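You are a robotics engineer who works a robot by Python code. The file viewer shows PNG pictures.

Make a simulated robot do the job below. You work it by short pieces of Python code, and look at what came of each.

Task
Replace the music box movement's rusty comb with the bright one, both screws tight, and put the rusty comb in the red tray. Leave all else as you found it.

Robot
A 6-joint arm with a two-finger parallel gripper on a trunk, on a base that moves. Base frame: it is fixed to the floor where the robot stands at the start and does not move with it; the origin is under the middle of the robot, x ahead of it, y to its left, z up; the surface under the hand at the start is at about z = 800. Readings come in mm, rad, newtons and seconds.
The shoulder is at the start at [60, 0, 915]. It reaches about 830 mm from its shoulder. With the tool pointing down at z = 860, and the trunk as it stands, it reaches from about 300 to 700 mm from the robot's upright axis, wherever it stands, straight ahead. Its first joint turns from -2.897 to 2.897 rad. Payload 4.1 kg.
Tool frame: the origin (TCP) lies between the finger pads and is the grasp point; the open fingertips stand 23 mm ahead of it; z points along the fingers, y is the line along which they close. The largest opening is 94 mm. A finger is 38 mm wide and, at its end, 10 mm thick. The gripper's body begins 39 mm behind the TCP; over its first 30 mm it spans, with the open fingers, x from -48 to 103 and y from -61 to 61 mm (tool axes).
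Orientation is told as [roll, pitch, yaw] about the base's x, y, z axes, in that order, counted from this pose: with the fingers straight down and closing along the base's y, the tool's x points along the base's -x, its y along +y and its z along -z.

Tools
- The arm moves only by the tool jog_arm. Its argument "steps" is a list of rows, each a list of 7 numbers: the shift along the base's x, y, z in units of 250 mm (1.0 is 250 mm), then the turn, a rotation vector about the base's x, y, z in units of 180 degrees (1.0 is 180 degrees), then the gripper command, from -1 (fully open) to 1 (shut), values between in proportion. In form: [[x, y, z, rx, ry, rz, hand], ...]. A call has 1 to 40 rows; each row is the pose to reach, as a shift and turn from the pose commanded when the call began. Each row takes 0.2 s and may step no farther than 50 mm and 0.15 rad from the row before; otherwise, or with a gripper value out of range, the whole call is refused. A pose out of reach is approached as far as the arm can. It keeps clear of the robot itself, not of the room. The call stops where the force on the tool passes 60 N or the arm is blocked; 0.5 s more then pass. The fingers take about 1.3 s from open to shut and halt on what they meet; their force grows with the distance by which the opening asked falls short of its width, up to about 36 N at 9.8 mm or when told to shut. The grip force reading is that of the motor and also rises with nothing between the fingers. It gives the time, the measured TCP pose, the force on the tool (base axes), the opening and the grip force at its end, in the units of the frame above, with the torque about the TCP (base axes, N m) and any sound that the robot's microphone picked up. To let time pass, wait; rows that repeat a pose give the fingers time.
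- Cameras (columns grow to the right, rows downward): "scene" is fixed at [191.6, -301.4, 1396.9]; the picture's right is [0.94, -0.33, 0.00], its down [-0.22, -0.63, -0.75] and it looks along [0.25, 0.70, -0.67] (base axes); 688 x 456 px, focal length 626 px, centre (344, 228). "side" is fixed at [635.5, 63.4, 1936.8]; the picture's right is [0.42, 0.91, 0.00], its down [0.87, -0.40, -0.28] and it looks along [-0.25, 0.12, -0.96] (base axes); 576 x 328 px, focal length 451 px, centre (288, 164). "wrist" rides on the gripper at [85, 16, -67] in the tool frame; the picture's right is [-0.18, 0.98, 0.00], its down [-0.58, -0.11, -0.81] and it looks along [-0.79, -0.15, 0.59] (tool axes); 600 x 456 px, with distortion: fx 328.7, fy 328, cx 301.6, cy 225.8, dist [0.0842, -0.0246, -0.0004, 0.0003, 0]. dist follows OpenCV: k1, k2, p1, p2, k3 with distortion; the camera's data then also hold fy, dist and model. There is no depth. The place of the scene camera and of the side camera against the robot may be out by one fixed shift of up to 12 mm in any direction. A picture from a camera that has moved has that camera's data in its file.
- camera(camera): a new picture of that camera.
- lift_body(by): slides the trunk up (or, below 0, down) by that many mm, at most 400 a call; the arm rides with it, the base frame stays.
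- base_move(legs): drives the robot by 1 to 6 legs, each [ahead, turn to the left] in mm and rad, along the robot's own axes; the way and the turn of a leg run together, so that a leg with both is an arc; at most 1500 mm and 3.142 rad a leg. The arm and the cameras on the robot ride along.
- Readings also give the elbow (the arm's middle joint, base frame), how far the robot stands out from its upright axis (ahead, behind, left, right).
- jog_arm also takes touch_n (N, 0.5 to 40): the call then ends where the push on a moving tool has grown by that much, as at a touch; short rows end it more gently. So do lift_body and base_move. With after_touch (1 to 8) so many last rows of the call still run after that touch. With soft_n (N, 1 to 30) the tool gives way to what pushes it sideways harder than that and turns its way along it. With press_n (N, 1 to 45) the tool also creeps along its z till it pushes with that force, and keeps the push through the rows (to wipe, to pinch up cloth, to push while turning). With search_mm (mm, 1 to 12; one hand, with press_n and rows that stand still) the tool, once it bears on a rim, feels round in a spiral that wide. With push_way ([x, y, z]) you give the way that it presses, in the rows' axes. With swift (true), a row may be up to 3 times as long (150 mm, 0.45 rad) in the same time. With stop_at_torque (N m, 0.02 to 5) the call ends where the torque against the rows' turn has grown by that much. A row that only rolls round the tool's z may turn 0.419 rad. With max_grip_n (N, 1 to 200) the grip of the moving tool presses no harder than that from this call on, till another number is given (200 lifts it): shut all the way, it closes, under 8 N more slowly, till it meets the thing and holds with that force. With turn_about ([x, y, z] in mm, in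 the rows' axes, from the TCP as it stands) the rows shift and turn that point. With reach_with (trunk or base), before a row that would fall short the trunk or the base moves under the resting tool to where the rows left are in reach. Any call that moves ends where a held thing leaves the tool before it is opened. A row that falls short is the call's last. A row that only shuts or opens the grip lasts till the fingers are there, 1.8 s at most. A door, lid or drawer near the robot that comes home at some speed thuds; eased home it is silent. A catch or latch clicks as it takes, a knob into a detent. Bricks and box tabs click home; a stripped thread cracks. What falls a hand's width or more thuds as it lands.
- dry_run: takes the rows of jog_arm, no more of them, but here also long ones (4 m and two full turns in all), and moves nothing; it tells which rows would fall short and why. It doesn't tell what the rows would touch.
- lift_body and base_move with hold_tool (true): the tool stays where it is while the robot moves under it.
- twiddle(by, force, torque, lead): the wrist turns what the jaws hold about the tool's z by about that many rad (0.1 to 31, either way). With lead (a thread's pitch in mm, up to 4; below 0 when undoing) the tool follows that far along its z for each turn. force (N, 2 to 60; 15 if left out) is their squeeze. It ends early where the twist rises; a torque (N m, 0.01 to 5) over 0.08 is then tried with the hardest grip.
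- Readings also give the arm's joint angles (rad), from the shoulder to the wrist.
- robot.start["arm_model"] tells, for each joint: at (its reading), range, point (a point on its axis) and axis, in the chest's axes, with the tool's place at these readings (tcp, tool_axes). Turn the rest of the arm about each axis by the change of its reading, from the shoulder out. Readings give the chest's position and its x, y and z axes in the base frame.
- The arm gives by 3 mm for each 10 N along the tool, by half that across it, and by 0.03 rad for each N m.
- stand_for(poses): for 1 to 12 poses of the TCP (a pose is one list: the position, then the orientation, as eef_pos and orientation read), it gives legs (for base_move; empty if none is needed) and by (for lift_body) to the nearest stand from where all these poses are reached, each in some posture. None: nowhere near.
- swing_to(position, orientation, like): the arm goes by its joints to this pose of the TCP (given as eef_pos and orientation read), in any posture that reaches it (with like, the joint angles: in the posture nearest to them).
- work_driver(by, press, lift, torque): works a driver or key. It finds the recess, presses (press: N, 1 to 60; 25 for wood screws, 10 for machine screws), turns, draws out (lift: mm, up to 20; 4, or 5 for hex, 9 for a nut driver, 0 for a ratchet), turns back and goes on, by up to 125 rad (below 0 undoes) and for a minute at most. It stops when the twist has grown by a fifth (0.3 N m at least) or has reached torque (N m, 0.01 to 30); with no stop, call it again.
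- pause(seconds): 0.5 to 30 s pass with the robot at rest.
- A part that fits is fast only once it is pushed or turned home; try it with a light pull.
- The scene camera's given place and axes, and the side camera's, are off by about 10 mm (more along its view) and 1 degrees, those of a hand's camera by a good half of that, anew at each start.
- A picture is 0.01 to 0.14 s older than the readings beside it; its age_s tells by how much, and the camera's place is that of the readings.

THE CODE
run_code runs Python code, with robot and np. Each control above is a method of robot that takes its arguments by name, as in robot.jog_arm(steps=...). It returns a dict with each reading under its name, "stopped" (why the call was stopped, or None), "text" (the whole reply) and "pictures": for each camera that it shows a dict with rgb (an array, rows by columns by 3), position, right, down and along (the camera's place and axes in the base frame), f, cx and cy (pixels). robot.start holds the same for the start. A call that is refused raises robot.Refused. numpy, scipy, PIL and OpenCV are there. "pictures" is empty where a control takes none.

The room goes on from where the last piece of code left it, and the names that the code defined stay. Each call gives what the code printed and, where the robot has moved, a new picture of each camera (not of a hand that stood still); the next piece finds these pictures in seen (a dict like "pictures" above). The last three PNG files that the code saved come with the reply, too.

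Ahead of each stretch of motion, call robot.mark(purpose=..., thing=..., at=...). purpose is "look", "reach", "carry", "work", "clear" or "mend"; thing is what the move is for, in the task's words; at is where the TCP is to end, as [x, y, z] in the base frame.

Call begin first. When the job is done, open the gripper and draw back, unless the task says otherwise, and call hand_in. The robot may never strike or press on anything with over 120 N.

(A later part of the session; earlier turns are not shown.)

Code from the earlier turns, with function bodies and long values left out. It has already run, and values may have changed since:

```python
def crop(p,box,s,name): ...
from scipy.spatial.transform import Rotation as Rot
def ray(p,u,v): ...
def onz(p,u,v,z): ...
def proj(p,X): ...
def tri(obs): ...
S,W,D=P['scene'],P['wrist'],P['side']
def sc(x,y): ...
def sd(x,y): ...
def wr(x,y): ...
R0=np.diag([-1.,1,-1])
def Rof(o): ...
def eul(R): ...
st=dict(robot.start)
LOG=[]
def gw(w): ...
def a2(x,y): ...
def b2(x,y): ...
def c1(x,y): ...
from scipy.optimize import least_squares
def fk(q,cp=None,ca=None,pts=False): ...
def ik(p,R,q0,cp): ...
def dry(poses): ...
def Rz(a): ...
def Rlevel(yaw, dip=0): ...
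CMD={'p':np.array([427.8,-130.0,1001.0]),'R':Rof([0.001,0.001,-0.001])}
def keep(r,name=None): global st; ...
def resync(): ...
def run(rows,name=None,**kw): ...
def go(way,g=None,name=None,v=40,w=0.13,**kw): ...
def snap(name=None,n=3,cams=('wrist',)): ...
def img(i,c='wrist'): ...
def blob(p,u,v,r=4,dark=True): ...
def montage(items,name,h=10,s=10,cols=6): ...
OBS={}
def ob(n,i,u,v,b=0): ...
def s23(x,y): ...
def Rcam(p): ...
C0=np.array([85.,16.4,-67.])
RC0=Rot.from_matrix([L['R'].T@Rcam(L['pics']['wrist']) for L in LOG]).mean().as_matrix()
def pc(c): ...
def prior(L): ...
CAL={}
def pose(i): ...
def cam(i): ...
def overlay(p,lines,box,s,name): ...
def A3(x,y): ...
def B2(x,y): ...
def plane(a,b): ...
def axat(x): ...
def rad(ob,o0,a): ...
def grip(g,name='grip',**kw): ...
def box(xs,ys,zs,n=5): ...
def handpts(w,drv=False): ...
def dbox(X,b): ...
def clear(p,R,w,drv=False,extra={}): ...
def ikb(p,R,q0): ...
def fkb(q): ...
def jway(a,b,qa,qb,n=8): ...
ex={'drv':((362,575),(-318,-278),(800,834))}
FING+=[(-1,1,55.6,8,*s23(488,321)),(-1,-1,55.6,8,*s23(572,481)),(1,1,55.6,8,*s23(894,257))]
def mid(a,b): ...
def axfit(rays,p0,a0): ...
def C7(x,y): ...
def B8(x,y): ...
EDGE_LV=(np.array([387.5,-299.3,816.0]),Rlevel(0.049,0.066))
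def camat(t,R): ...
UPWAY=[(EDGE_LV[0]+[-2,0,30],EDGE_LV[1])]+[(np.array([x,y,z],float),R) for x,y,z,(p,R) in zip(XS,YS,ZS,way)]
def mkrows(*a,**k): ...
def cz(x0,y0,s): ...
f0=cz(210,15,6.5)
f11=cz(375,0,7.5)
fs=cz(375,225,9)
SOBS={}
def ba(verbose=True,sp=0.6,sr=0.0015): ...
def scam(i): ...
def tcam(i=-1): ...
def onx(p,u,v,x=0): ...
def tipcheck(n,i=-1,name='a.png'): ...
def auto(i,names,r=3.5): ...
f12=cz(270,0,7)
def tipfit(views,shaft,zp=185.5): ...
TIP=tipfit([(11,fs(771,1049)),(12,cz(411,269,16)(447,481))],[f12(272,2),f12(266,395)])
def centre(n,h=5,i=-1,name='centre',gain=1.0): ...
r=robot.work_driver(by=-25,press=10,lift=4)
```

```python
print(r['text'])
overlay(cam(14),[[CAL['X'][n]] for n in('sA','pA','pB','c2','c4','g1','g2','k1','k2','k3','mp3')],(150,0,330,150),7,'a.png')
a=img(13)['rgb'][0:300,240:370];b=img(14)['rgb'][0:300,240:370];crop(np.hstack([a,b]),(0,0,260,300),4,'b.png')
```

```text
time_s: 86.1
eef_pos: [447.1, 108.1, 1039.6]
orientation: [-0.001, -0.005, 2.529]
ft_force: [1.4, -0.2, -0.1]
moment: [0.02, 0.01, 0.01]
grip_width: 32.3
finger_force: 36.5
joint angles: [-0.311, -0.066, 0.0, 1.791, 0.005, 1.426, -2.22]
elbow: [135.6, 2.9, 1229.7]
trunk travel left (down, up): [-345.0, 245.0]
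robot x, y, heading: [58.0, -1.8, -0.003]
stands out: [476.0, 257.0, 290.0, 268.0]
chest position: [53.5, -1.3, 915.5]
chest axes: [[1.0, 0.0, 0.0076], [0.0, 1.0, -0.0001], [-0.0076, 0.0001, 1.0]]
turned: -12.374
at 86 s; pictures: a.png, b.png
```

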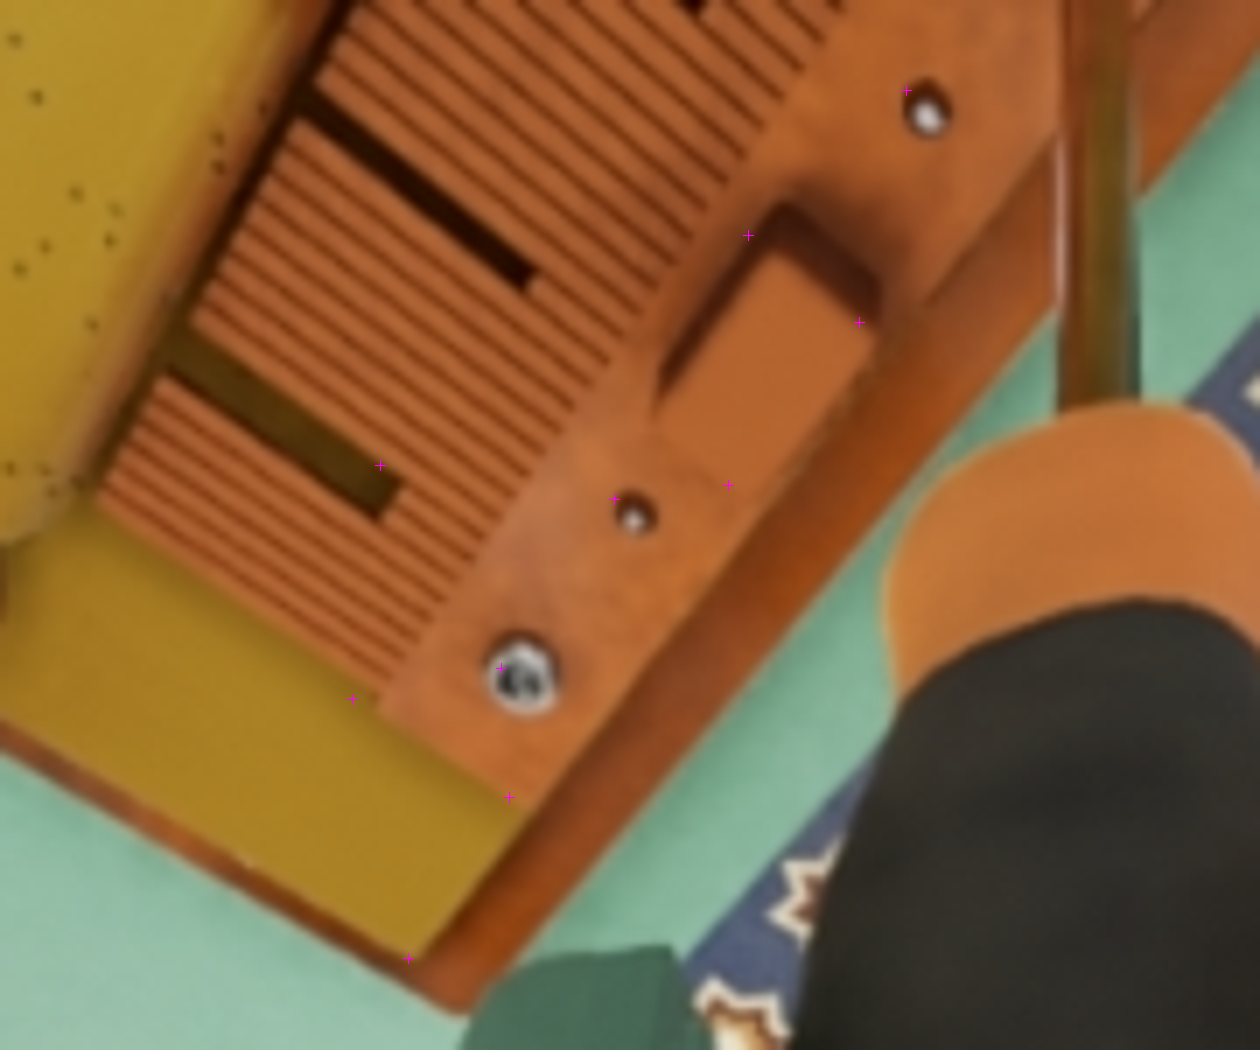

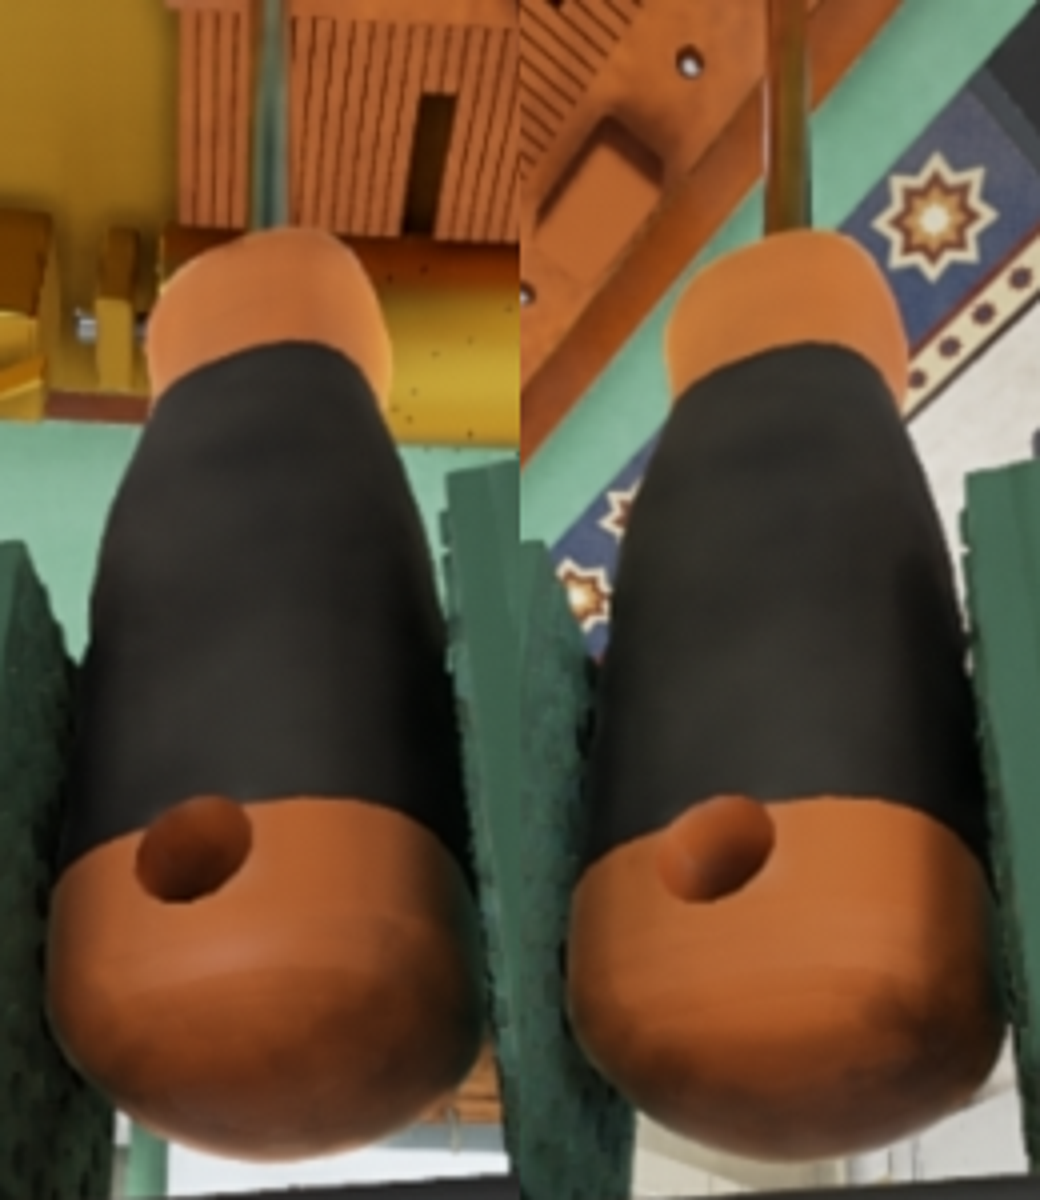

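```python
f14=cz(150,0,7)
for n,q in dict(sA=(521,680),pA=(635,512),pB=(927,106),c2=(531,811),c4=(377,713),g1=(403,480),k1=(879,336),k3=(772,250),mp3=(410,964)).items():ob(n,14,*f14(*q))
ob('g2',13,*cz(240,0,4)(420,94))
def ba(verbose=True,sp=0.6,sr=0.0017,sb=0.8):
    names=sorted({n for n,i in OBS if sum(1 for m,j in OBS if m==n)+(n in SOBS)>1});views=sorted({i for n,i in OBS if n in names})
    pr={i:prior(LOG[i]) for i in views}
    X0=[CAL['X'][n] if n in CAL.get('X',{}) else tri([(cam(i),*uv) for (m,i),uv in OBS.items() if m==n]+([(CAL.get('S',S),*SOBS[n])] if n in SOBS else []))[0] for n in names]
    keys=[k for k in OBS if k[0] in names];uv=np.array([OBS[k] for k in keys]);ni=[names.index(k[0]) for k in keys];vi=[views.index(k[1]) for k in keys]
    sk=[n for n in SOBS if n in names];suv=np.array([SOBS[n] for n in sk]);si=[names.index(n) for n in sk];RS0=Rcam(S)
    P0=np.array([pr[i][0] for i in views]);RR0=np.array([pr[i][1] for i in views]);F=np.array(FING);nv=17+6*len(views)
    def un(x):
        C=C0+x[:3];RC=RC0@Rot.from_rotvec(x[3:6]/100).as_matrix();V=x[17:nv].reshape(-1,6)
        return C,RC,x[6:9],V,P0+V[:,:3]*sp,Rot.from_rotvec(V[:,3:]*sr+np.r_[x[15:17],0]/100).as_matrix()@RR0,x[nv:].reshape(-1,3),S['position']+x[9:12],RS0@Rot.from_rotvec(x[12:15]/100).as_matrix()
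    def res(x,det=False):
        C,RC,f,V,Pp,Rr,X,ps,RS=un(x)
        t=np.einsum('kji,kj->ki',Rr[vi],X[ni]-Pp[vi]);e=pc((t-C)@RC)-uv
        c=(X[si]-ps)@RS;es=c[:,:2]/c[:,2:]*S['f']+[S['cx']-.5,S['cy']-.5]-suv
        ft=np.stack([F[:,1]*(18.5+f[0]),F[:,0]*(F[:,2]/2+0.5+f[1]),np.full(len(F),22.6+f[2])],1);ef=pc((ft-C)@RC)-F[:,4:6]
        if det:return e,ef,es
        ef=ef.copy();ef[(F[:,0]==1)&(F[:,1]==-1),1]*=0.25
        return np.r_[e.ravel()/0.3,es.ravel()/0.4,ef.ravel()/0.6,x[:3]/5,x[3:6]/0.8,f/np.array([1,1,.6]),x[9:12]/14,x[12:15]/1.5,x[15:17]/sb,V.ravel()]
    s=least_squares(res,np.r_[np.zeros(nv),np.ravel(X0)]);s=least_squares(res,s.x,loss='soft_l1',f_scale=1.5,max_nfev=20)
    C,RC,f,V,Pp,Rr,X,ps,RS=un(s.x);cov=np.sqrt(np.diag(np.linalg.pinv(s.jac.T@s.jac)))
    SS=dict(S);SS.update(position=ps,right=RS[:,0],down=RS[:,1],along=RS[:,2],cx=S['cx']-.5,cy=S['cy']-.5)
    CAL.update(C=C,RC=RC,X=dict(zip(names,X)),V={i:(Pp[k],Rr[k]) for k,i in enumerate(views)},S=SS,B=Rot.from_rotvec(np.r_[s.x[15:17],0]/100).as_matrix(),dV=dict(zip(views,V)))
    e,ef,es=res(s.x,True)
    print('cost',round(s.cost,1),'C',C,'+-',cov[:3],'rot',s.x[3:6],'f',f,'scene',s.x[9:15],'bias',s.x[15:17],'+-',cov[15:17],'rms',e.std().round(2),ef.std().round(2),es.std().round(2))
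    print('big',[(k,e[j].round(1).tolist()) for j,k in enumerate(keys) if np.abs(e[j]).max()>.9],[(k,es[j].round(1).tolist()) for j,k in enumerate(sk) if np.abs(es[j]).max()>.9])
    if verbose:
        for k,n in enumerate(names):
            if verbose is True or n in verbose:print(n,X[k],'+-',cov[nv+3*k:][:3])
def pose(i):
    i=i%len(LOG)
    if i in CAL['V']:return CAL['V'][i]
    t,R=prior(LOG[i]);return t,CAL['B']@R
for sb in(0.001,0.8):
    ba(['sA','sB','b1','b2','pA','pB','wb'],sb=sb);print(CAL['dV'][14])
    TIP=tipfit([(11,fs(771,1049)),(12,cz(411,269,16)(447,481)),(14,cz(411,269,16)(426,537))],[f12(272,2),f12(266,395)])
    tipcheck('sB',13);tipcheck('sB',14)
```

```text
cost 27.1 C [ 82.83  14.46 -64.65] +- [0.48 0.17 0.69] rot [-0.03 -0.37 -0.39] f [-0.16  0.08  0.36] scene [ 5.17 -3.48 -7.14  0.38 -0.76  1.35] bias [0. 0.] +- [0. 0.] rms 0.1 0.31 0.24
big [] []
b1 [ 668.21 -144.14  811.13] +- [1.02 0.54 1.12]
b2 [ 684.11 -169.64  811.04] +- [1.12 0.59 1.15]
pA [443.29 188.01 848.69] +- [0.49 0.55 1.08]
pB [446.48 134.17 848.73] +- [0.46 0.43 1.03]
sA [441.71 212.79 851.96] +- [0.5  0.62 1.09]
sB [447.95 109.2  851.84] +- [0.5  0.42 1.03]
wb [ 828.27 -327.29  799.97] +- [1.82 0.87 1.3 ]
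[ 0.83  0.81 -0.06 -0.08 -0.5  -0.33]
tip [  0.29   1.17 183.76] [ 1.85 -1.16 -1.73 -0.78 -0.42 -0.05 -1.93  0.88]
pose [ 447.54  108.44 1041.88] lean mrad [-2.53 -4.01] tip [446.45 108.74 858.12] tip-screw [-1.5  -0.46  6.27]
box 411 269
pose [ 447.65  109.52 1039.66] lean mrad [-2.26  2.77] tip [446.8 108.9 855.9] tip-screw [-1.15 -0.29  4.06]
box 411 269
cost 27.0 C [ 82.83  14.47 -64.67] +- [0.49 0.18 0.69] rot [-0.04 -0.38 -0.44] f [-0.15  0.08  0.32] scene [ 5.3  -3.77 -7.53  0.47 -0.79  1.35] bias [ 0.13 -0.01] +- [0.25 0.34] rms 0.1 0.3 0.24
big [] []
b1 [ 668.44 -143.91  811.  ] +- [1.31 0.68 1.22]
b2 [ 684.37 -169.43  810.89] +- [1.41 0.7  1.27]
pA [443.32 188.18 848.93] +- [0.82 0.64 1.16]
pB [446.53 134.35 848.91] +- [0.79 0.56 1.08]
sA [441.73 212.94 852.23] +- [0.83 0.69 1.19]
sB [448.   109.38 852.  ] +- [0.8  0.55 1.06]
wb [ 828.69 -327.14  799.69] +- [2.14 0.92 1.55]
[ 0.78  0.73 -0.12 -0.16 -0.48 -0.32]
tip [  0.32   1.1  183.64] [ 1.9  -1.24 -1.76 -0.81 -0.42 -0.04 -1.96  0.94]
pose [ 447.55  108.45 1041.92] lean mrad [-2.3  -2.75] tip [446.5  108.9  858.28] tip-screw [-1.5  -0.48  6.28]
box 411 269
pose [ 447.62  109.47 1039.63] lean mrad [-2.18  3.96] tip [446.85 109.11 855.98] tip-screw [-1.15 -0.27  3.98]
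box 411 269
at 86 s; pictures: a.png
```

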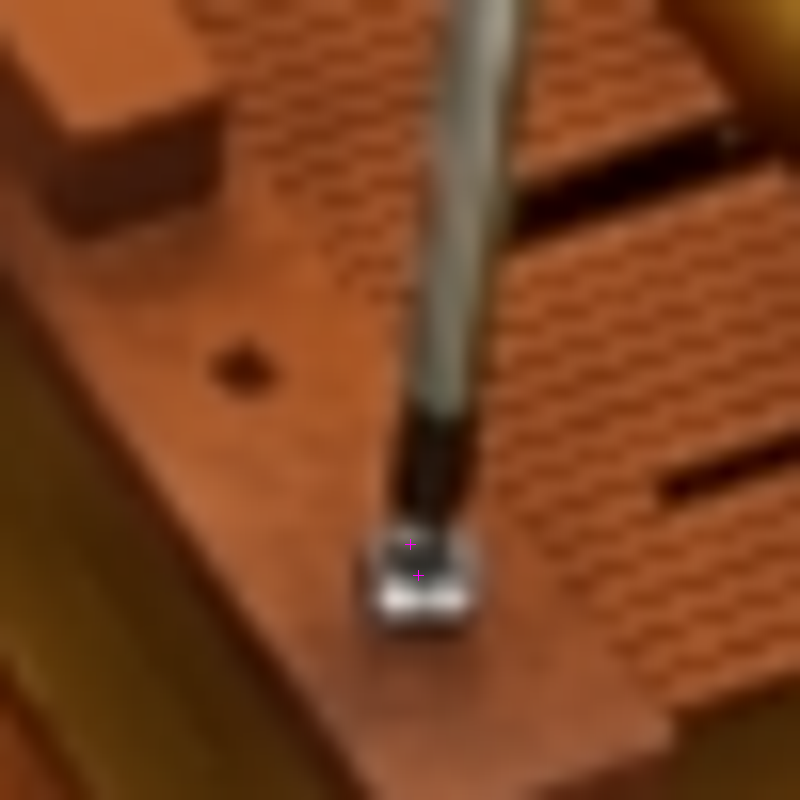

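```python
TIP=np.array([0.2,0.9,184.])
RA=Rz(0.0)@R0
tgt=np.array([441.2,212.8,858])-RA@TIP
robot.mark(purpose='carry',thing='screwdriver',at=list(tgt))
go([(CMD['p']+[0,0,14],None),([446,130,1072],Rz(2.0)@R0),([442,200,1072],Rz(0.4)@R0),(tgt+[0,0,10],RA),(tgt,RA)],name='over A',v=14,w=0.145)
snap('over A',3,('wrist','scene'))
tipcheck('sA')
overlay(cam(-1),[[CAL['X'][n]] for n in CAL['X'] if n[0] in 'gnbmr'],(0,0,600,300),2.3,'b.png')
```

```text
over A t 90.7 pos [440.9, 211.3, 1042.2] ori [0.006, -0.004, 0.003] cmd [ 441.4  211.9 1042. ] fk [ 449.83  210.23 1036.76] F [-0.6, 0.0, -1.0] M [0.02, 0.03, -0.03] w 32.7 ff 36.4 stop None
snap over A 15 cam in tool [ 85.08  18.55 -66.23]
pose [ 441.09  212.32 1041.92] lean mrad [4.87 7.48] tip [441.78 214.59 857.94] tip-screw [0.05 1.65 5.71]
box 370 212
at 91 s; pictures: scene, wrist, side, a.png, b.png
```

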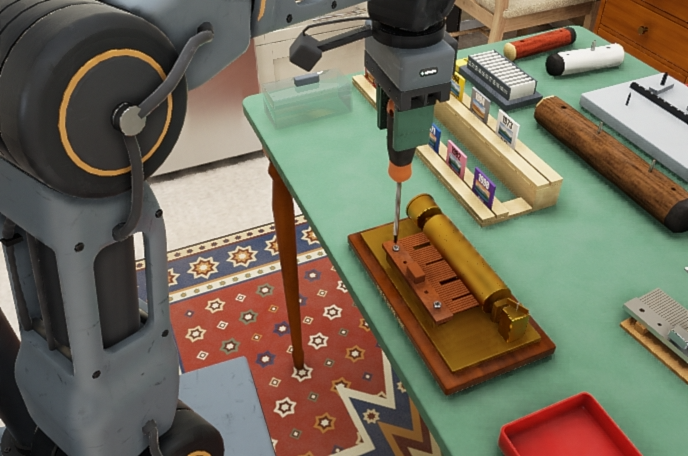

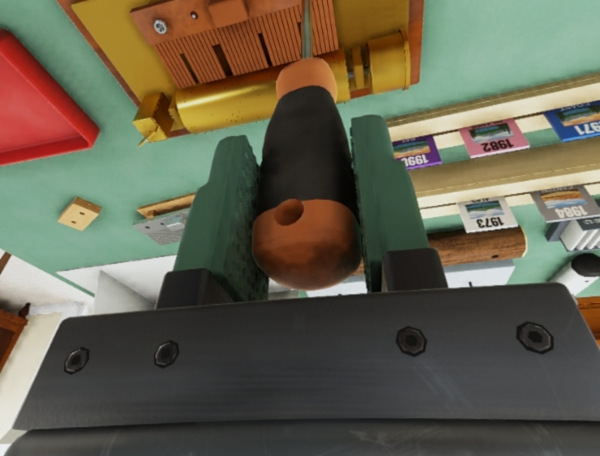

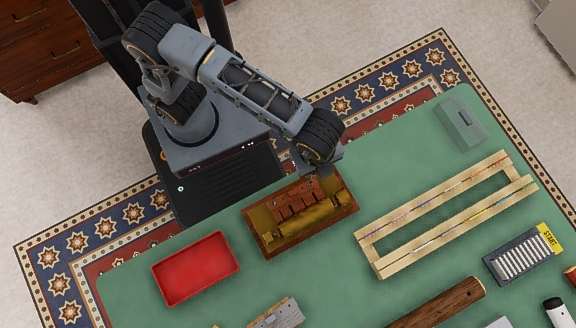

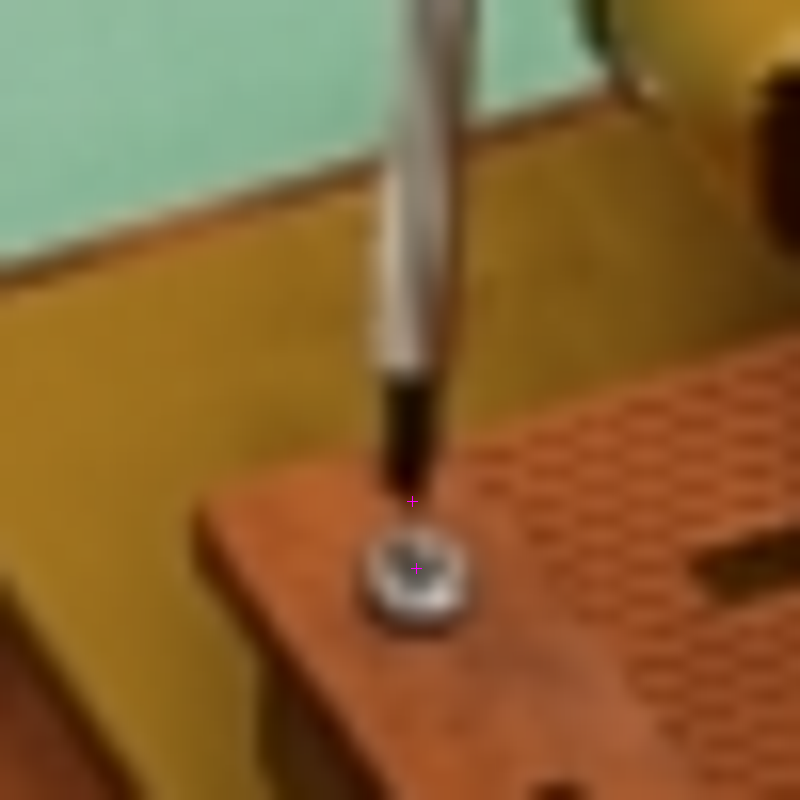

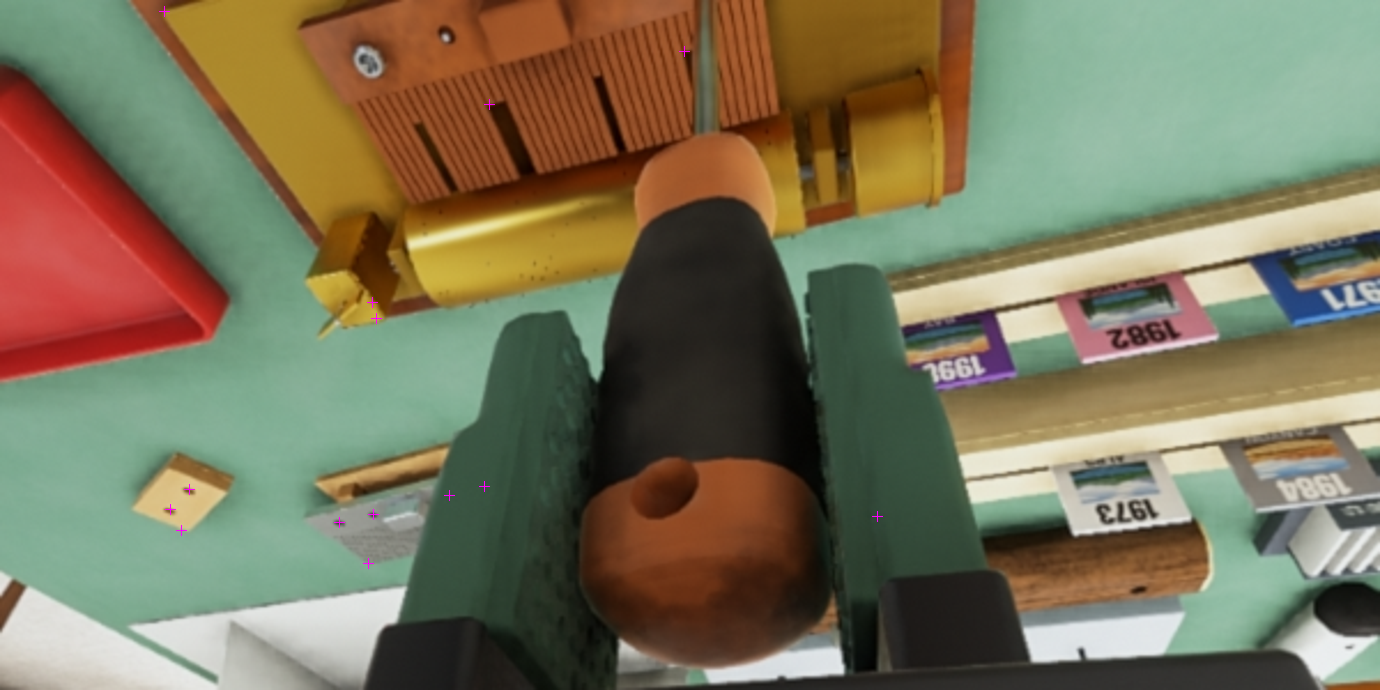

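```python
go([(CMD['p']+[0.3,-0.5,-1],Rot.from_rotvec([-0.005,0,0]).as_matrix()@CMD['R'])],name='centre A')
snap('over A2',3,('wrist','scene'));tipcheck('sA',-1,'b.png')
t,R=pose(-1);e=t+R@TIP-CAL['X']['sA']
if np.hypot(*e[:2])<1.5:
    robot.mark(purpose='work',thing='screw',at=[441.5,212,1038])
    r=robot.work_driver(by=-12,press=10,lift=4);keep(r,'undo A');resync();print(r['joint angles'])
    snap('after A',3,('wrist','scene'));tipcheck('sA')
```

```text
centre A t 91.3 pos [442.3, 212.6, 1041.2] ori [0.002, -0.002, 0.002] cmd [ 441.7  211.4 1041. ] fk [ 450.39  210.89 1035.76] F [-0.5, -0.1, -0.1] M [-0.02, 0.0, -0.02] w 32.7 ff 35.4 stop None
snap over A2 16 cam in tool [ 85.63  17.11 -66.74]
pose [ 441.96  212.51 1041.12] lean mrad [3.23 2.43] tip [442.35 213.85 857.12] tip-screw [0.62 0.91 4.89]
box 370 212
undo A t 149.0 pos [439.9, 212.7, 1039.3] ori [0.0, -0.003, 2.853] cmd [ 441.7  211.4 1041. ] fk [ 448.95  211.17 1035.17] F [0.2, -0.3, -0.8] M [-0.01, 0.05, 0.0] w 32.8 ff 36.1 stop None
    turned: -11.624
[-0.571, 0.056, 0.0, 1.656, 0.007, 1.436, -2.283]
snap after A 17 cam in tool [ 83.69  15.88 -67.35]
pose [ 439.47  212.95 1039.46] lean mrad [-3.58  2.32] tip [438.75 212.46 855.46] tip-screw [-2.98 -0.49  3.24]
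box 370 212
at 149 s; pictures: scene, wrist, side, b.png, a.png
```

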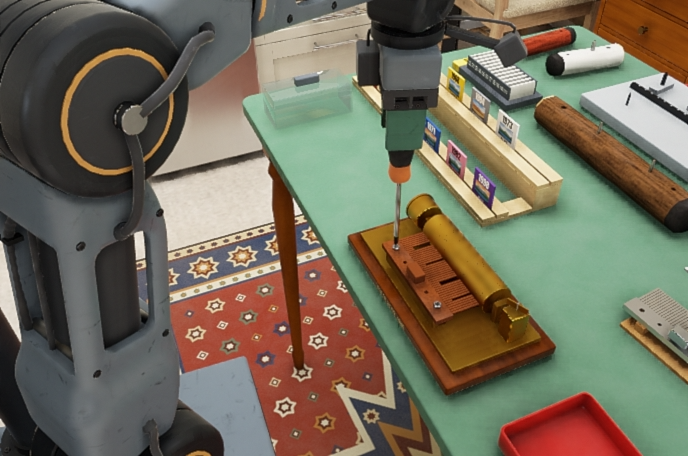

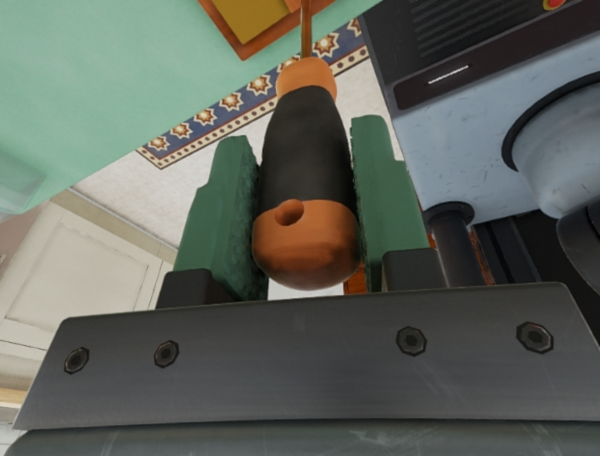

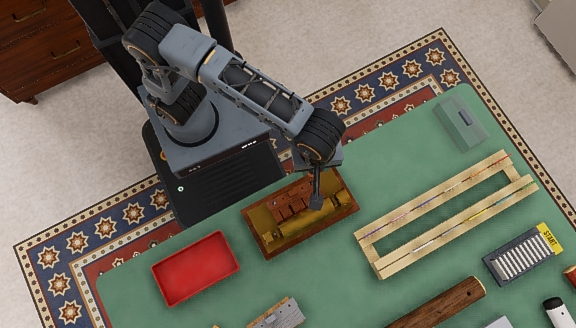

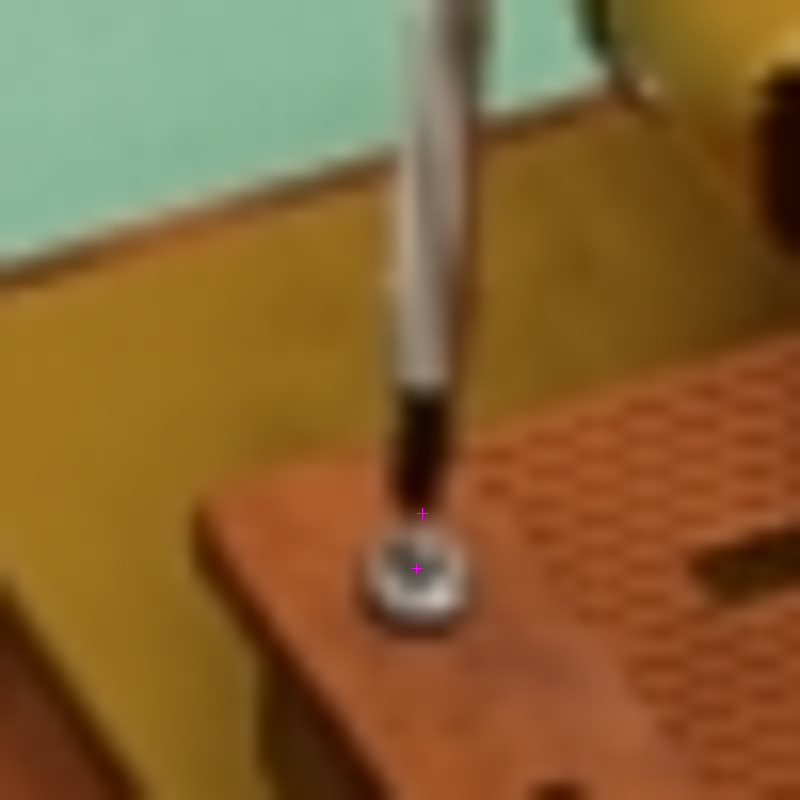

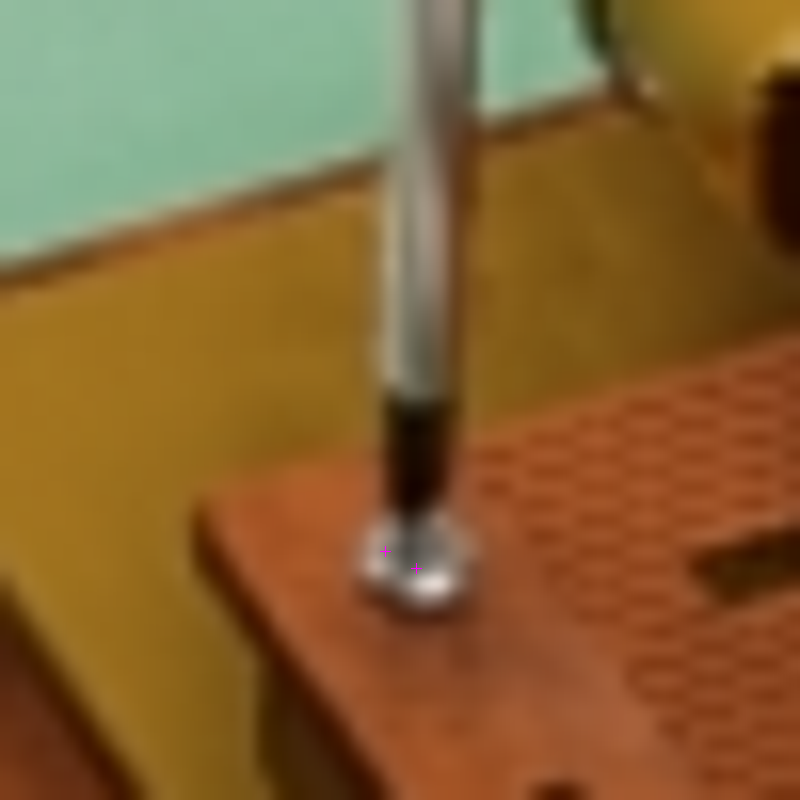

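```python
robot.mark(purpose='carry',thing='screwdriver',at=list(EDGE_LV[0]))
UP2=(np.array([418.,10,1098]),Rz(0.4)@R0)
back=[(CMD['p']+[0,0,14],None),([438,195,1085],Rz(2.5)@R0),UP2]
rows=mkrows(back,None,20,0.145,CMD['p'].copy(),CMD['R'].copy());print(len(rows),robot.dry_run(steps=rows)['text'])
run(rows,'up2');snap('up2',3,('wrist','scene'))
rows=mkrows(UPWAY[::-1][1:]+[(EDGE_LV[0]+[0,0,8],EDGE_LV[1])],None,30,0.14,CMD['p'].copy(),CMD['R'].copy());t=robot.dry_run(steps=rows)['text'];print(len(rows),t)
if t.startswith('every'):
    run(rows,'over edge');snap('over edge')
a=img(10)['rgb'][0:300,240:370];b=img(-1)['rgb'][0:300,240:370];crop(np.hstack([a,b]),(0,0,260,300),4,'b.png')
crop(img(18),(375,0,560,75),7.5,'a.png')
```

```text
19 every row is in reach
up2 t 153.3 pos [419.3, 11.3, 1098.8] ori [-0.007, 0.0, 0.396] cmd [ 418.   10. 1098.] fk [ 427.96    9.49 1093.4 ] F [-0.1, 0.7, -0.1] M [-0.04, -0.02, -0.01] w 32.8 ff 36.5 stop None
snap up2 18 cam in tool [ 85.4   16.92 -66.82]
28 every row is in reach
over edge t 159.3 pos [388.1, -299.2, 825.3] ori [0.038, 1.503, -3.054] cmd [ 387.5 -299.3  824. ] fk [ 395.3  -301.89  820.65] F [0.0, 1.1, -0.5] M [0.01, 0.06, 0.01] w 32.8 ff 35.5 stop None
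snap over edge 19 cam in tool [ 84.29  14.36 -65.93]
at 159 s; pictures: scene, wrist, side, b.png, a.png
```

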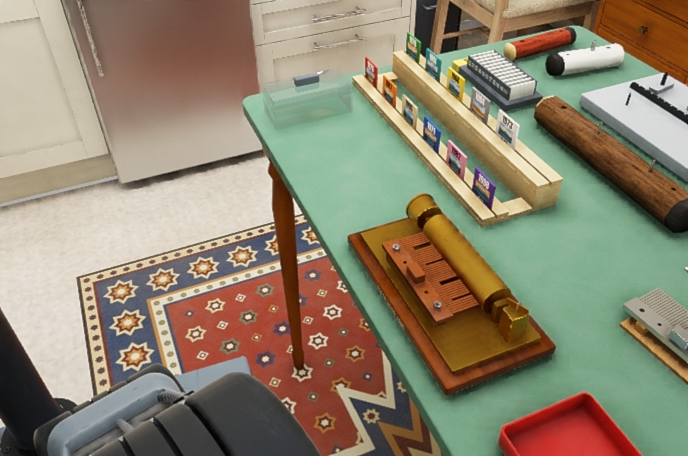

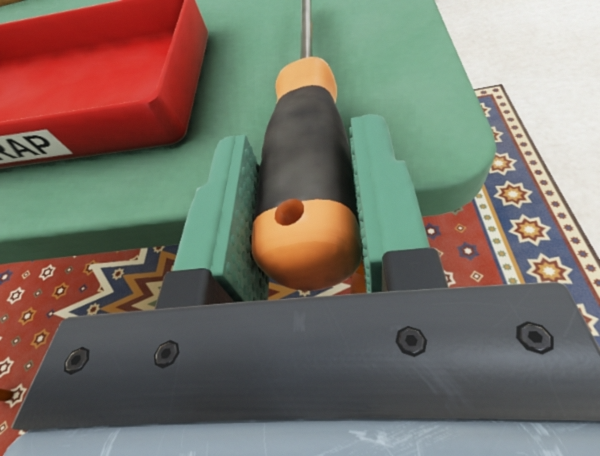

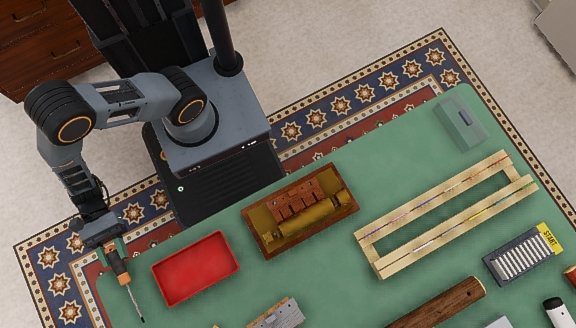

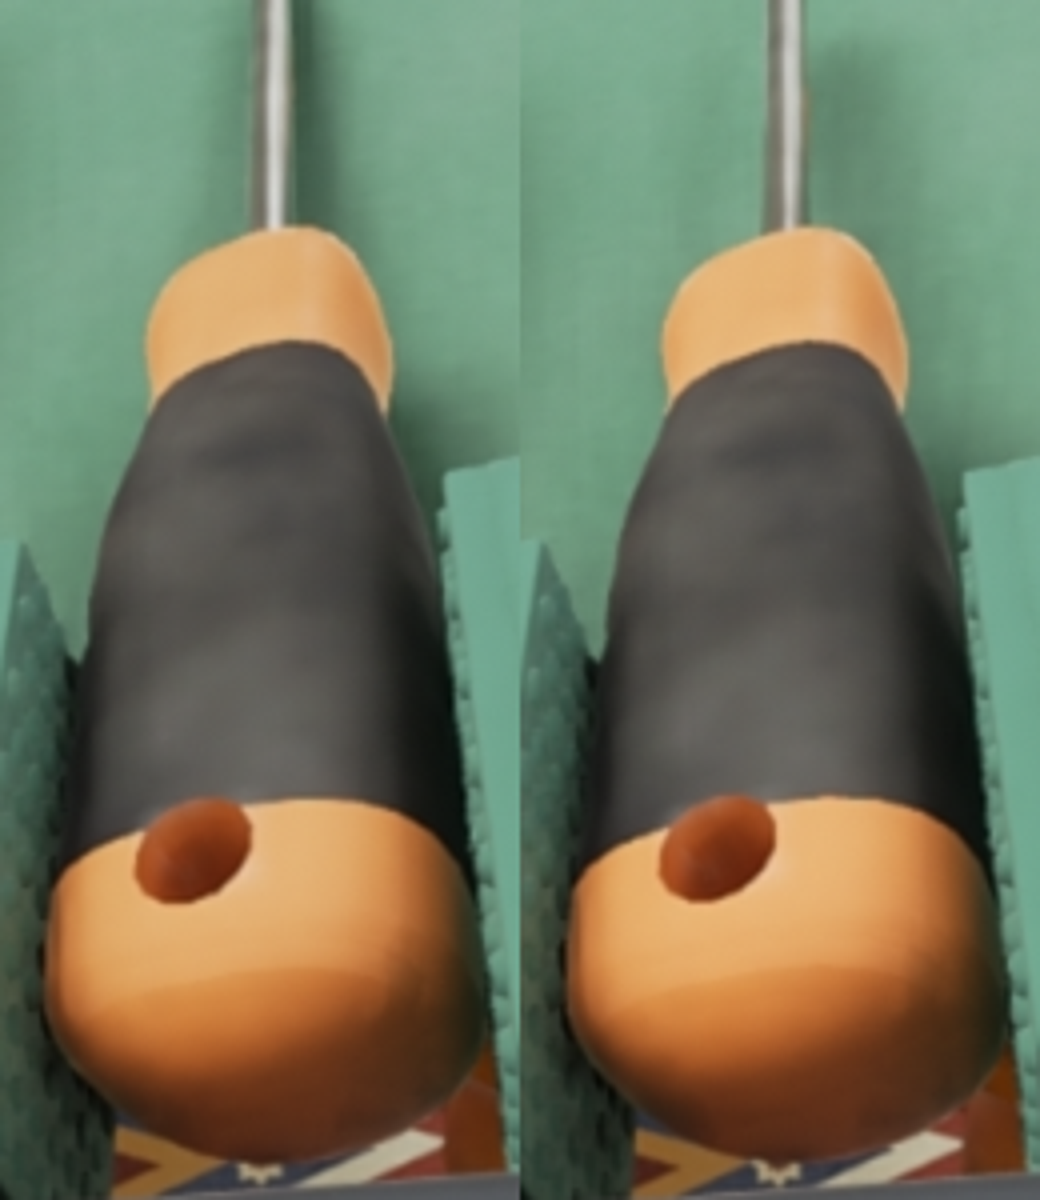

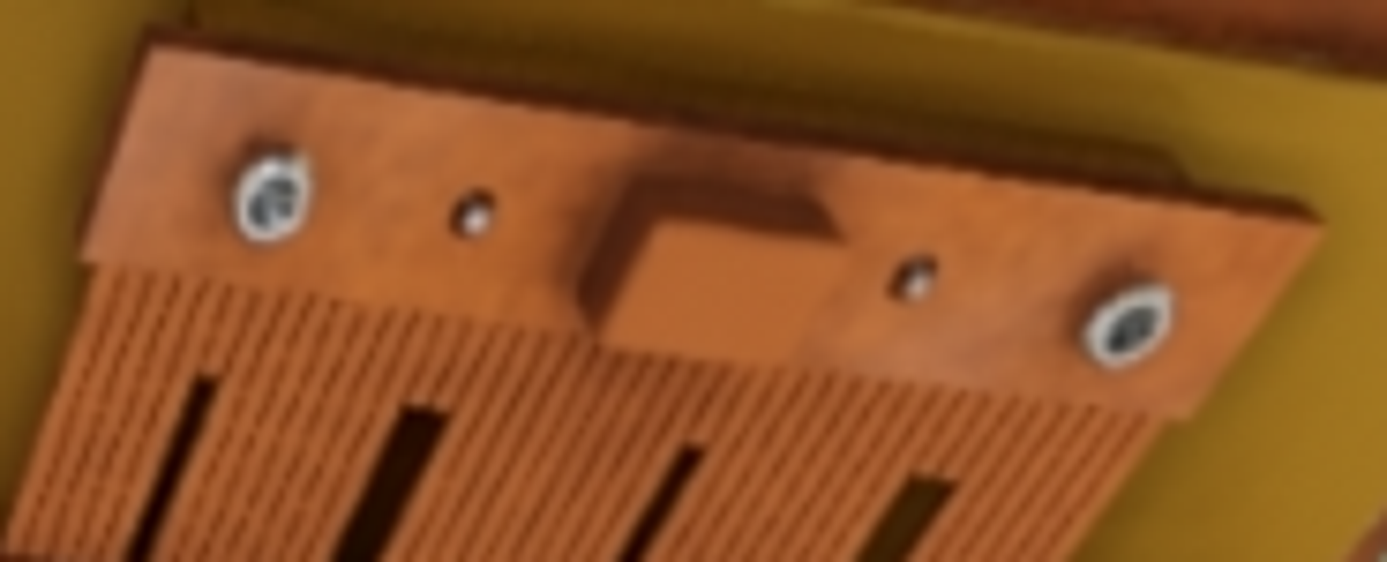

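```python
go([(EDGE_LV[0]+[0,0,-0.6],EDGE_LV[1])],name='lay',v=5)
robot.mark(purpose='clear',thing='screwdriver',at=[322,-302,825])
grip(gw(56),'open');snap('laid')
YAWC=0.06;RC_=Rz(YAWC)@R0
OB=(np.array([440.,104,915]),RC_)
way=jway((np.array([322.,-298,850]),EDGE_LV[1]),OB,st['joint angles'],[-0.3,0,0,2.1,0,1,0.3])
XS=[322,335,355,378,400,418,430,438,440];YS=[-298,-270,-235,-192,-140,-80,-15,50,104];ZS=[850,880,900,915,925,932,935,930,915]
LOWAY=[(np.array([328.,-302.2,820.5]),EDGE_LV[1])]+[(np.array([x,y,z],float),R) for x,y,z,(p,R) in zip(XS,YS,ZS,way)]
q=st['joint angles'];ok=True
for p,R in LOWAY:
    q,e,m=ikb(p,R,q);c=clear(p,R,56,False,ex);print(p,q,round(m,2),c);ok&=min(c.values())>=7
rows=mkrows(LOWAY,None,28,0.14,CMD['p'].copy(),CMD['R'].copy())
for k in range(12,len(rows)):rows[k][6]=gw(22)
t=robot.dry_run(steps=rows)['text'];print(len(rows),t)
if ok and t.startswith('every'):
    robot.mark(purpose='reach',thing='screw',at=[447.5,109.2,873])
    run(rows,'above sB');snap('above sB',3,('wrist','scene'))
    overlay(cam(-1),[[CAL['X'][n]] for n in('sA','sB','pA','pB','c1','c2','c3','c4','g1','g2','k1','k2','k3')],(220,0,600,200),3.6,'a.png')
crop(img(20),(100,0,500,320),2,'b.png')
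```

```text
lay t 160.3 pos [387.1, -298.8, 815.7] ori [0.043, 1.508, -3.05] cmd [ 387.5 -299.3  815.4] fk [ 394.34 -301.22  811.87] F [-0.4, 0.4, 1.2] M [-0.04, 0.0, 0.05] w 32.8 ff 35.5 stop None
open t 161.3 pos [387.5, -298.4, 815.3] ori [0.028, 1.506, -3.06] cmd [ 387.5 -299.3  815.4] fk [ 394.99 -300.44  810.96] F [0.4, 0.3, 0.2] M [0.03, 0.01, 0.02] w 55.8 ff 0.1 stop None
    mean force: [-0.44, 0.16, 0.81]
snap laid 20 cam in tool [ 84.71  14.59 -67.09]
[1.46 0.49 0.   2.37 1.6  1.48 0.28] [-0.31 -0.    0.    2.1   0.    1.05  0.25]
[ 328.  -302.2  820.5] [1.45 0.6  0.   2.33 1.63 1.48 0.21] 0.24 {'table': 62, 'tray': 100, 'mov': 288, 'comb': 364, 'drv': 13}
[ 322. -298.  850.] [1.46 0.49 0.   2.37 1.6  1.48 0.28] 0.2 {'table': 74, 'tray': 107, 'mov': 286, 'comb': 369, 'drv': 18}
[ 335. -270.  880.] [1.39 0.4  0.   2.24 1.26 1.52 0.38] 0.32 {'table': 74, 'tray': 105, 'mov': 253, 'comb': 360, 'drv': 26}
[ 355. -235.  900.] [1.23 0.34 0.   2.14 1.01 1.56 0.4 ] 0.43 {'table': 82, 'tray': 75, 'mov': 221, 'comb': 319, 'drv': 43}
[ 378. -192.  915.] [1.03 0.27 0.   2.07 0.81 1.58 0.36] 0.43 {'table': 92, 'tray': 73, 'mov': 187, 'comb': 274, 'drv': 66}
[ 400. -140.  925.] [0.79 0.2  0.   2.03 0.64 1.55 0.31] 0.46 {'table': 92, 'tray': 77, 'mov': 140, 'comb': 237, 'drv': 96}
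[418. -80. 932.] [0.52 0.12 0.   2.03 0.49 1.48 0.27] 0.53 {'table': 93, 'tray': 80, 'mov': 78, 'comb': 204, 'drv': 141}
[430. -15. 935.] [0.23 0.05 0.   2.04 0.35 1.38 0.26] 0.53 {'table': 98, 'tray': 76, 'mov': 32, 'comb': 201, 'drv': 202}
[438.  50. 930.] [-0.06  0.01  0.    2.05  0.19  1.24  0.25] 0.51 {'table': 99, 'tray': 80, 'mov': 16, 'comb': 210, 'drv': 274}
[440. 104. 915.] [-0.31 -0.    0.    2.1   0.    1.05  0.25] 0.46 {'table': 92, 'tray': 111, 'mov': 7, 'comb': 213, 'drv': 336}
28 every row is in reach
above sB t 167.4 pos [440.7, 104.5, 915.0] ori [-0.001, -0.001, 0.056] cmd [440. 104. 915.] fk [448.78 102.57 910.47] F [1.2, -0.4, -0.8] M [0.01, -0.02, 0.02] w 21.7 ff 0.0 stop None
snap above sB 21 cam in tool [ 84.95  16.32 -67.9 ]
at 167 s; pictures: scene, wrist, side, a.png, b.png
```

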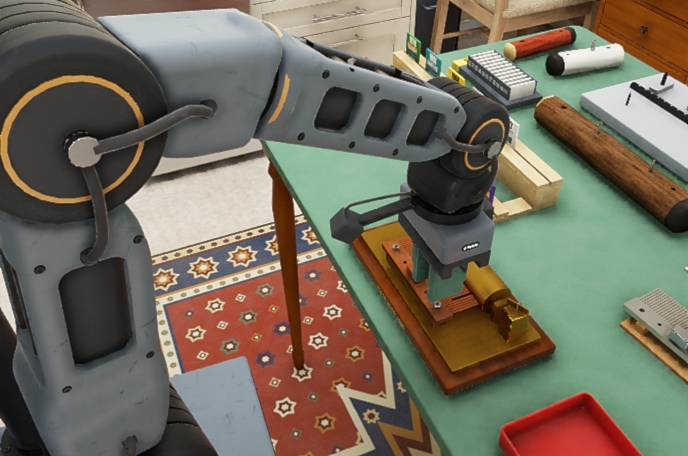

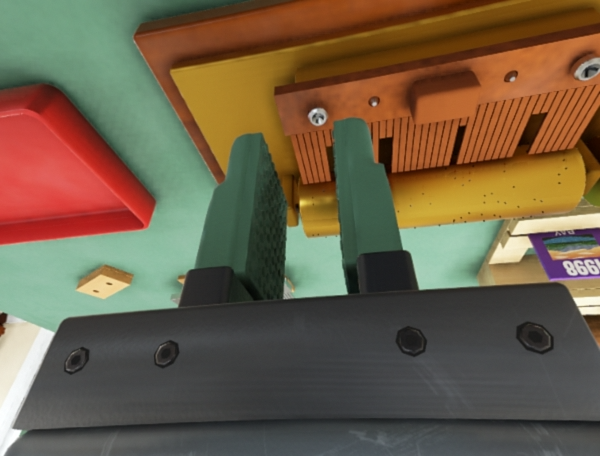

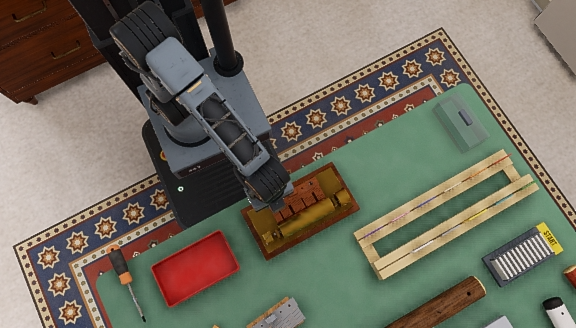

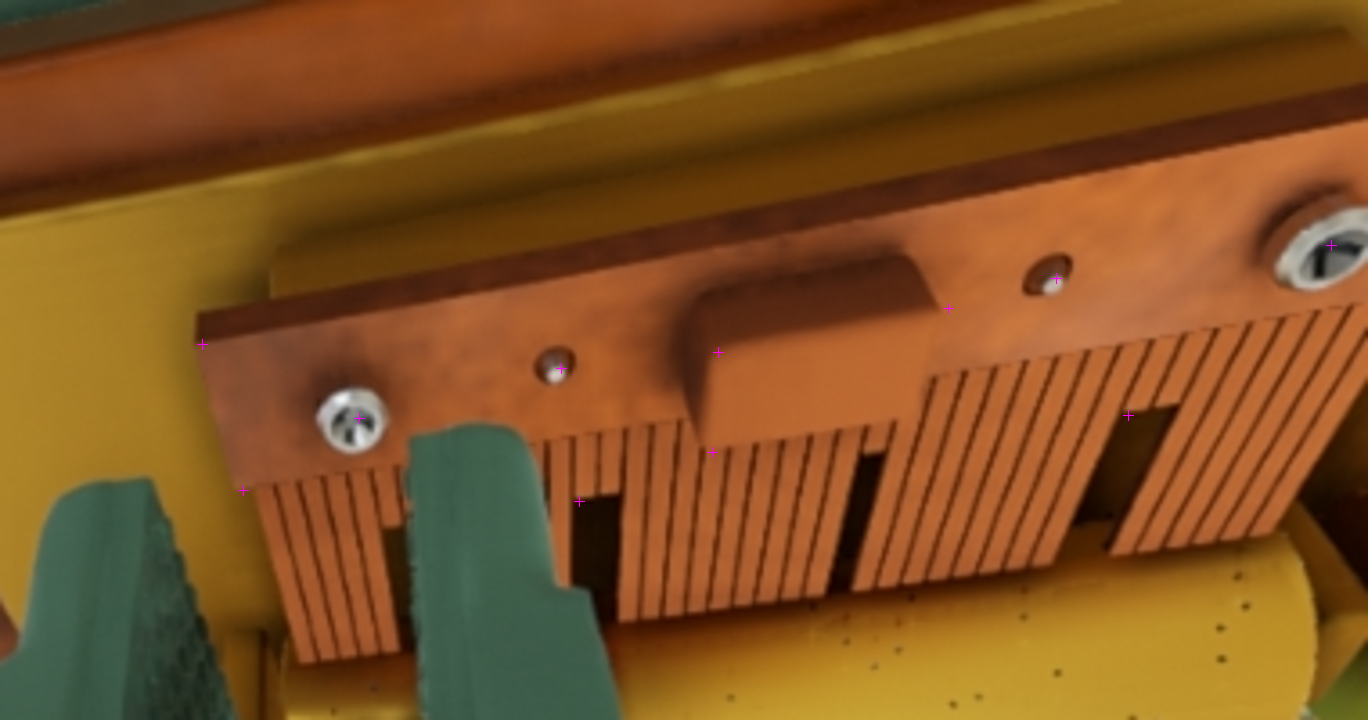

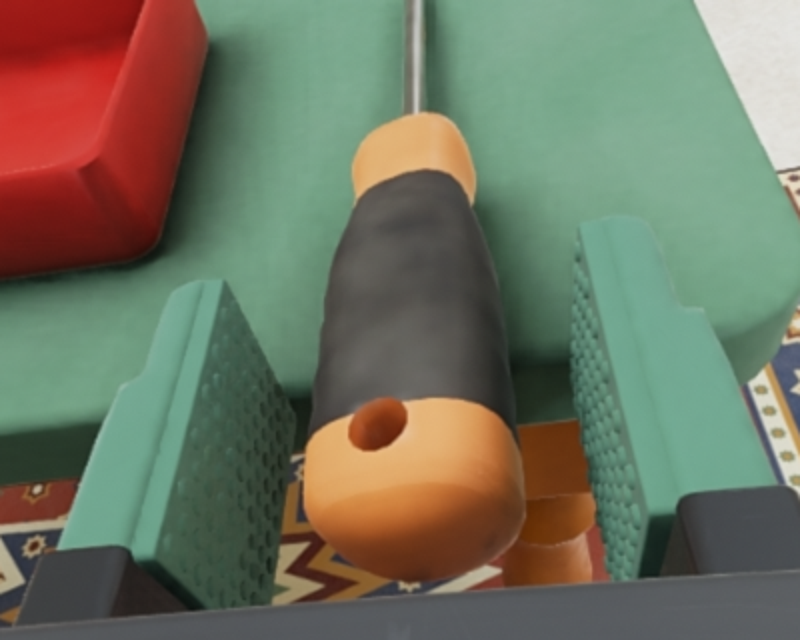

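```python
f21=cz(220,0,3.6)
for n,q in dict(c1=(196,342),c3=(237,487),k1=(708,346),k2=(941,307),k3=(703,451),pB=(555,364),pA=(1047,274),g2=(573,498),g1=(1127,410),sB2=(353,424),sA2=(1334,254),tB=(556,375),tA=(1052,286)).items():ob(n,21,*f21(*q))
for n,q in dict(sB2=(272,201),sA2=(1130,328),c1=(151,45),c2=(1324,224),c3=(80,261),c4=(1187,419),k1=(655,217),k3=(599,345),g1=(910,473),g2=(402,405),pB=(473,213),pA=(914,278),tB=(477,222),tA=(919,286)).items():ob(n,18,*f11(*q))
ob('tB',14,*f14(928,119));ob('tA',14,*f14(634,521));ob('tB',0,*f0(421,410));ob('tA',0,*f0(869,297))
ob('sB2',15,*s23(369,63));ob('pB',15,*s23(447,35));ob('c1',15,*s23(299,28));ob('g2',15,*s23(490,105));ob('mp2',15,*s23(166,13))
auto(15,['b1','b2'],3);auto(21,['b1','b2'],3.5);auto(18,['b1','b2'],3.5)
ob('mp2',21,168.8,70.3)
FING+=[(-1,1,21.7,21,*f21(150,478)),(1,1,21.7,21,*f21(410,437))]
ba(['sA','sB','sA2','sB2','pA','pB','tA','tB','c1','c2','c3','c4','k1','k2','k3','b1','b2'],sb=0.3)
print(pose(21)[0],CMD['p'])
X=CAL['X']['sB2'];print('head dia',np.linalg.norm(onz(cam(21),*f21(318,424),X[2]-1.5)-onz(cam(21),*f21(388,416),X[2]-1.5)))
crop(img(21),(295,85,395,135),12,'a.png')
```

```text
b1 [-0.42  0.56] b2 [-0.58  0.6 ] b1 [-1.03 -0.47] b2 [-1.52 -0.48] b1 [-0.73 -0.57] b2 [-0.77 -0.59] cost 52.5 C [ 83.17  14.52 -65.  ] +- [0.38 0.16 0.61] rot [-0.04 -0.38 -0.42] f [-0.1   0.26  0.36] scene [ 5.41 -4.2  -7.63  0.46 -0.86  1.33] bias [0.05 0.08] +- [0.18 0.22] rms 0.15 0.35 0.25
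big [(('g1', 21), [-1.1, 0.1])] []
b1 [ 667.43 -144.17  811.54] +- [0.9  0.58 0.98]
b2 [ 683.01 -169.56  811.7 ] +- [0.97 0.61 1.02]
c1 [438.14  90.71 847.42] +- [0.53 0.4  0.79]
c2 [429.51 229.82 848.29] +- [0.58 0.55 0.95]
c3 [459.85  92.19 847.7 ] +- [0.55 0.4  0.8 ]
c4 [450.81 230.61 849.63] +- [0.59 0.56 0.94]
k1 [438.76 148.93 859.97] +- [0.52 0.41 0.81]
k2 [437.71 172.14 859.74] +- [0.58 0.46 0.89]
k3 [451.72 150.16 860.89] +- [0.52 0.41 0.8 ]
pA [442.91 187.78 848.73] +- [0.56 0.47 0.86]
pB [446.12 133.99 848.76] +- [0.53 0.4  0.8 ]
sA [441.34 212.59 852.1 ] +- [0.57 0.52 0.91]
sA2 [441.21 212.39 854.69] +- [0.73 0.8  1.18]
sB [447.56 108.96 852.04] +- [0.56 0.43 0.87]
sB2 [447.64 109.06 853.67] +- [0.54 0.4  0.81]
tA [442.94 187.63 850.82] +- [0.56 0.47 0.87]
tB [445.98 133.97 851.04] +- [0.53 0.41 0.81]
[440.83 104.95 915.25] [440. 104. 915.]
head dia 8.764134421196172
at 167 s; pictures: a.png
```

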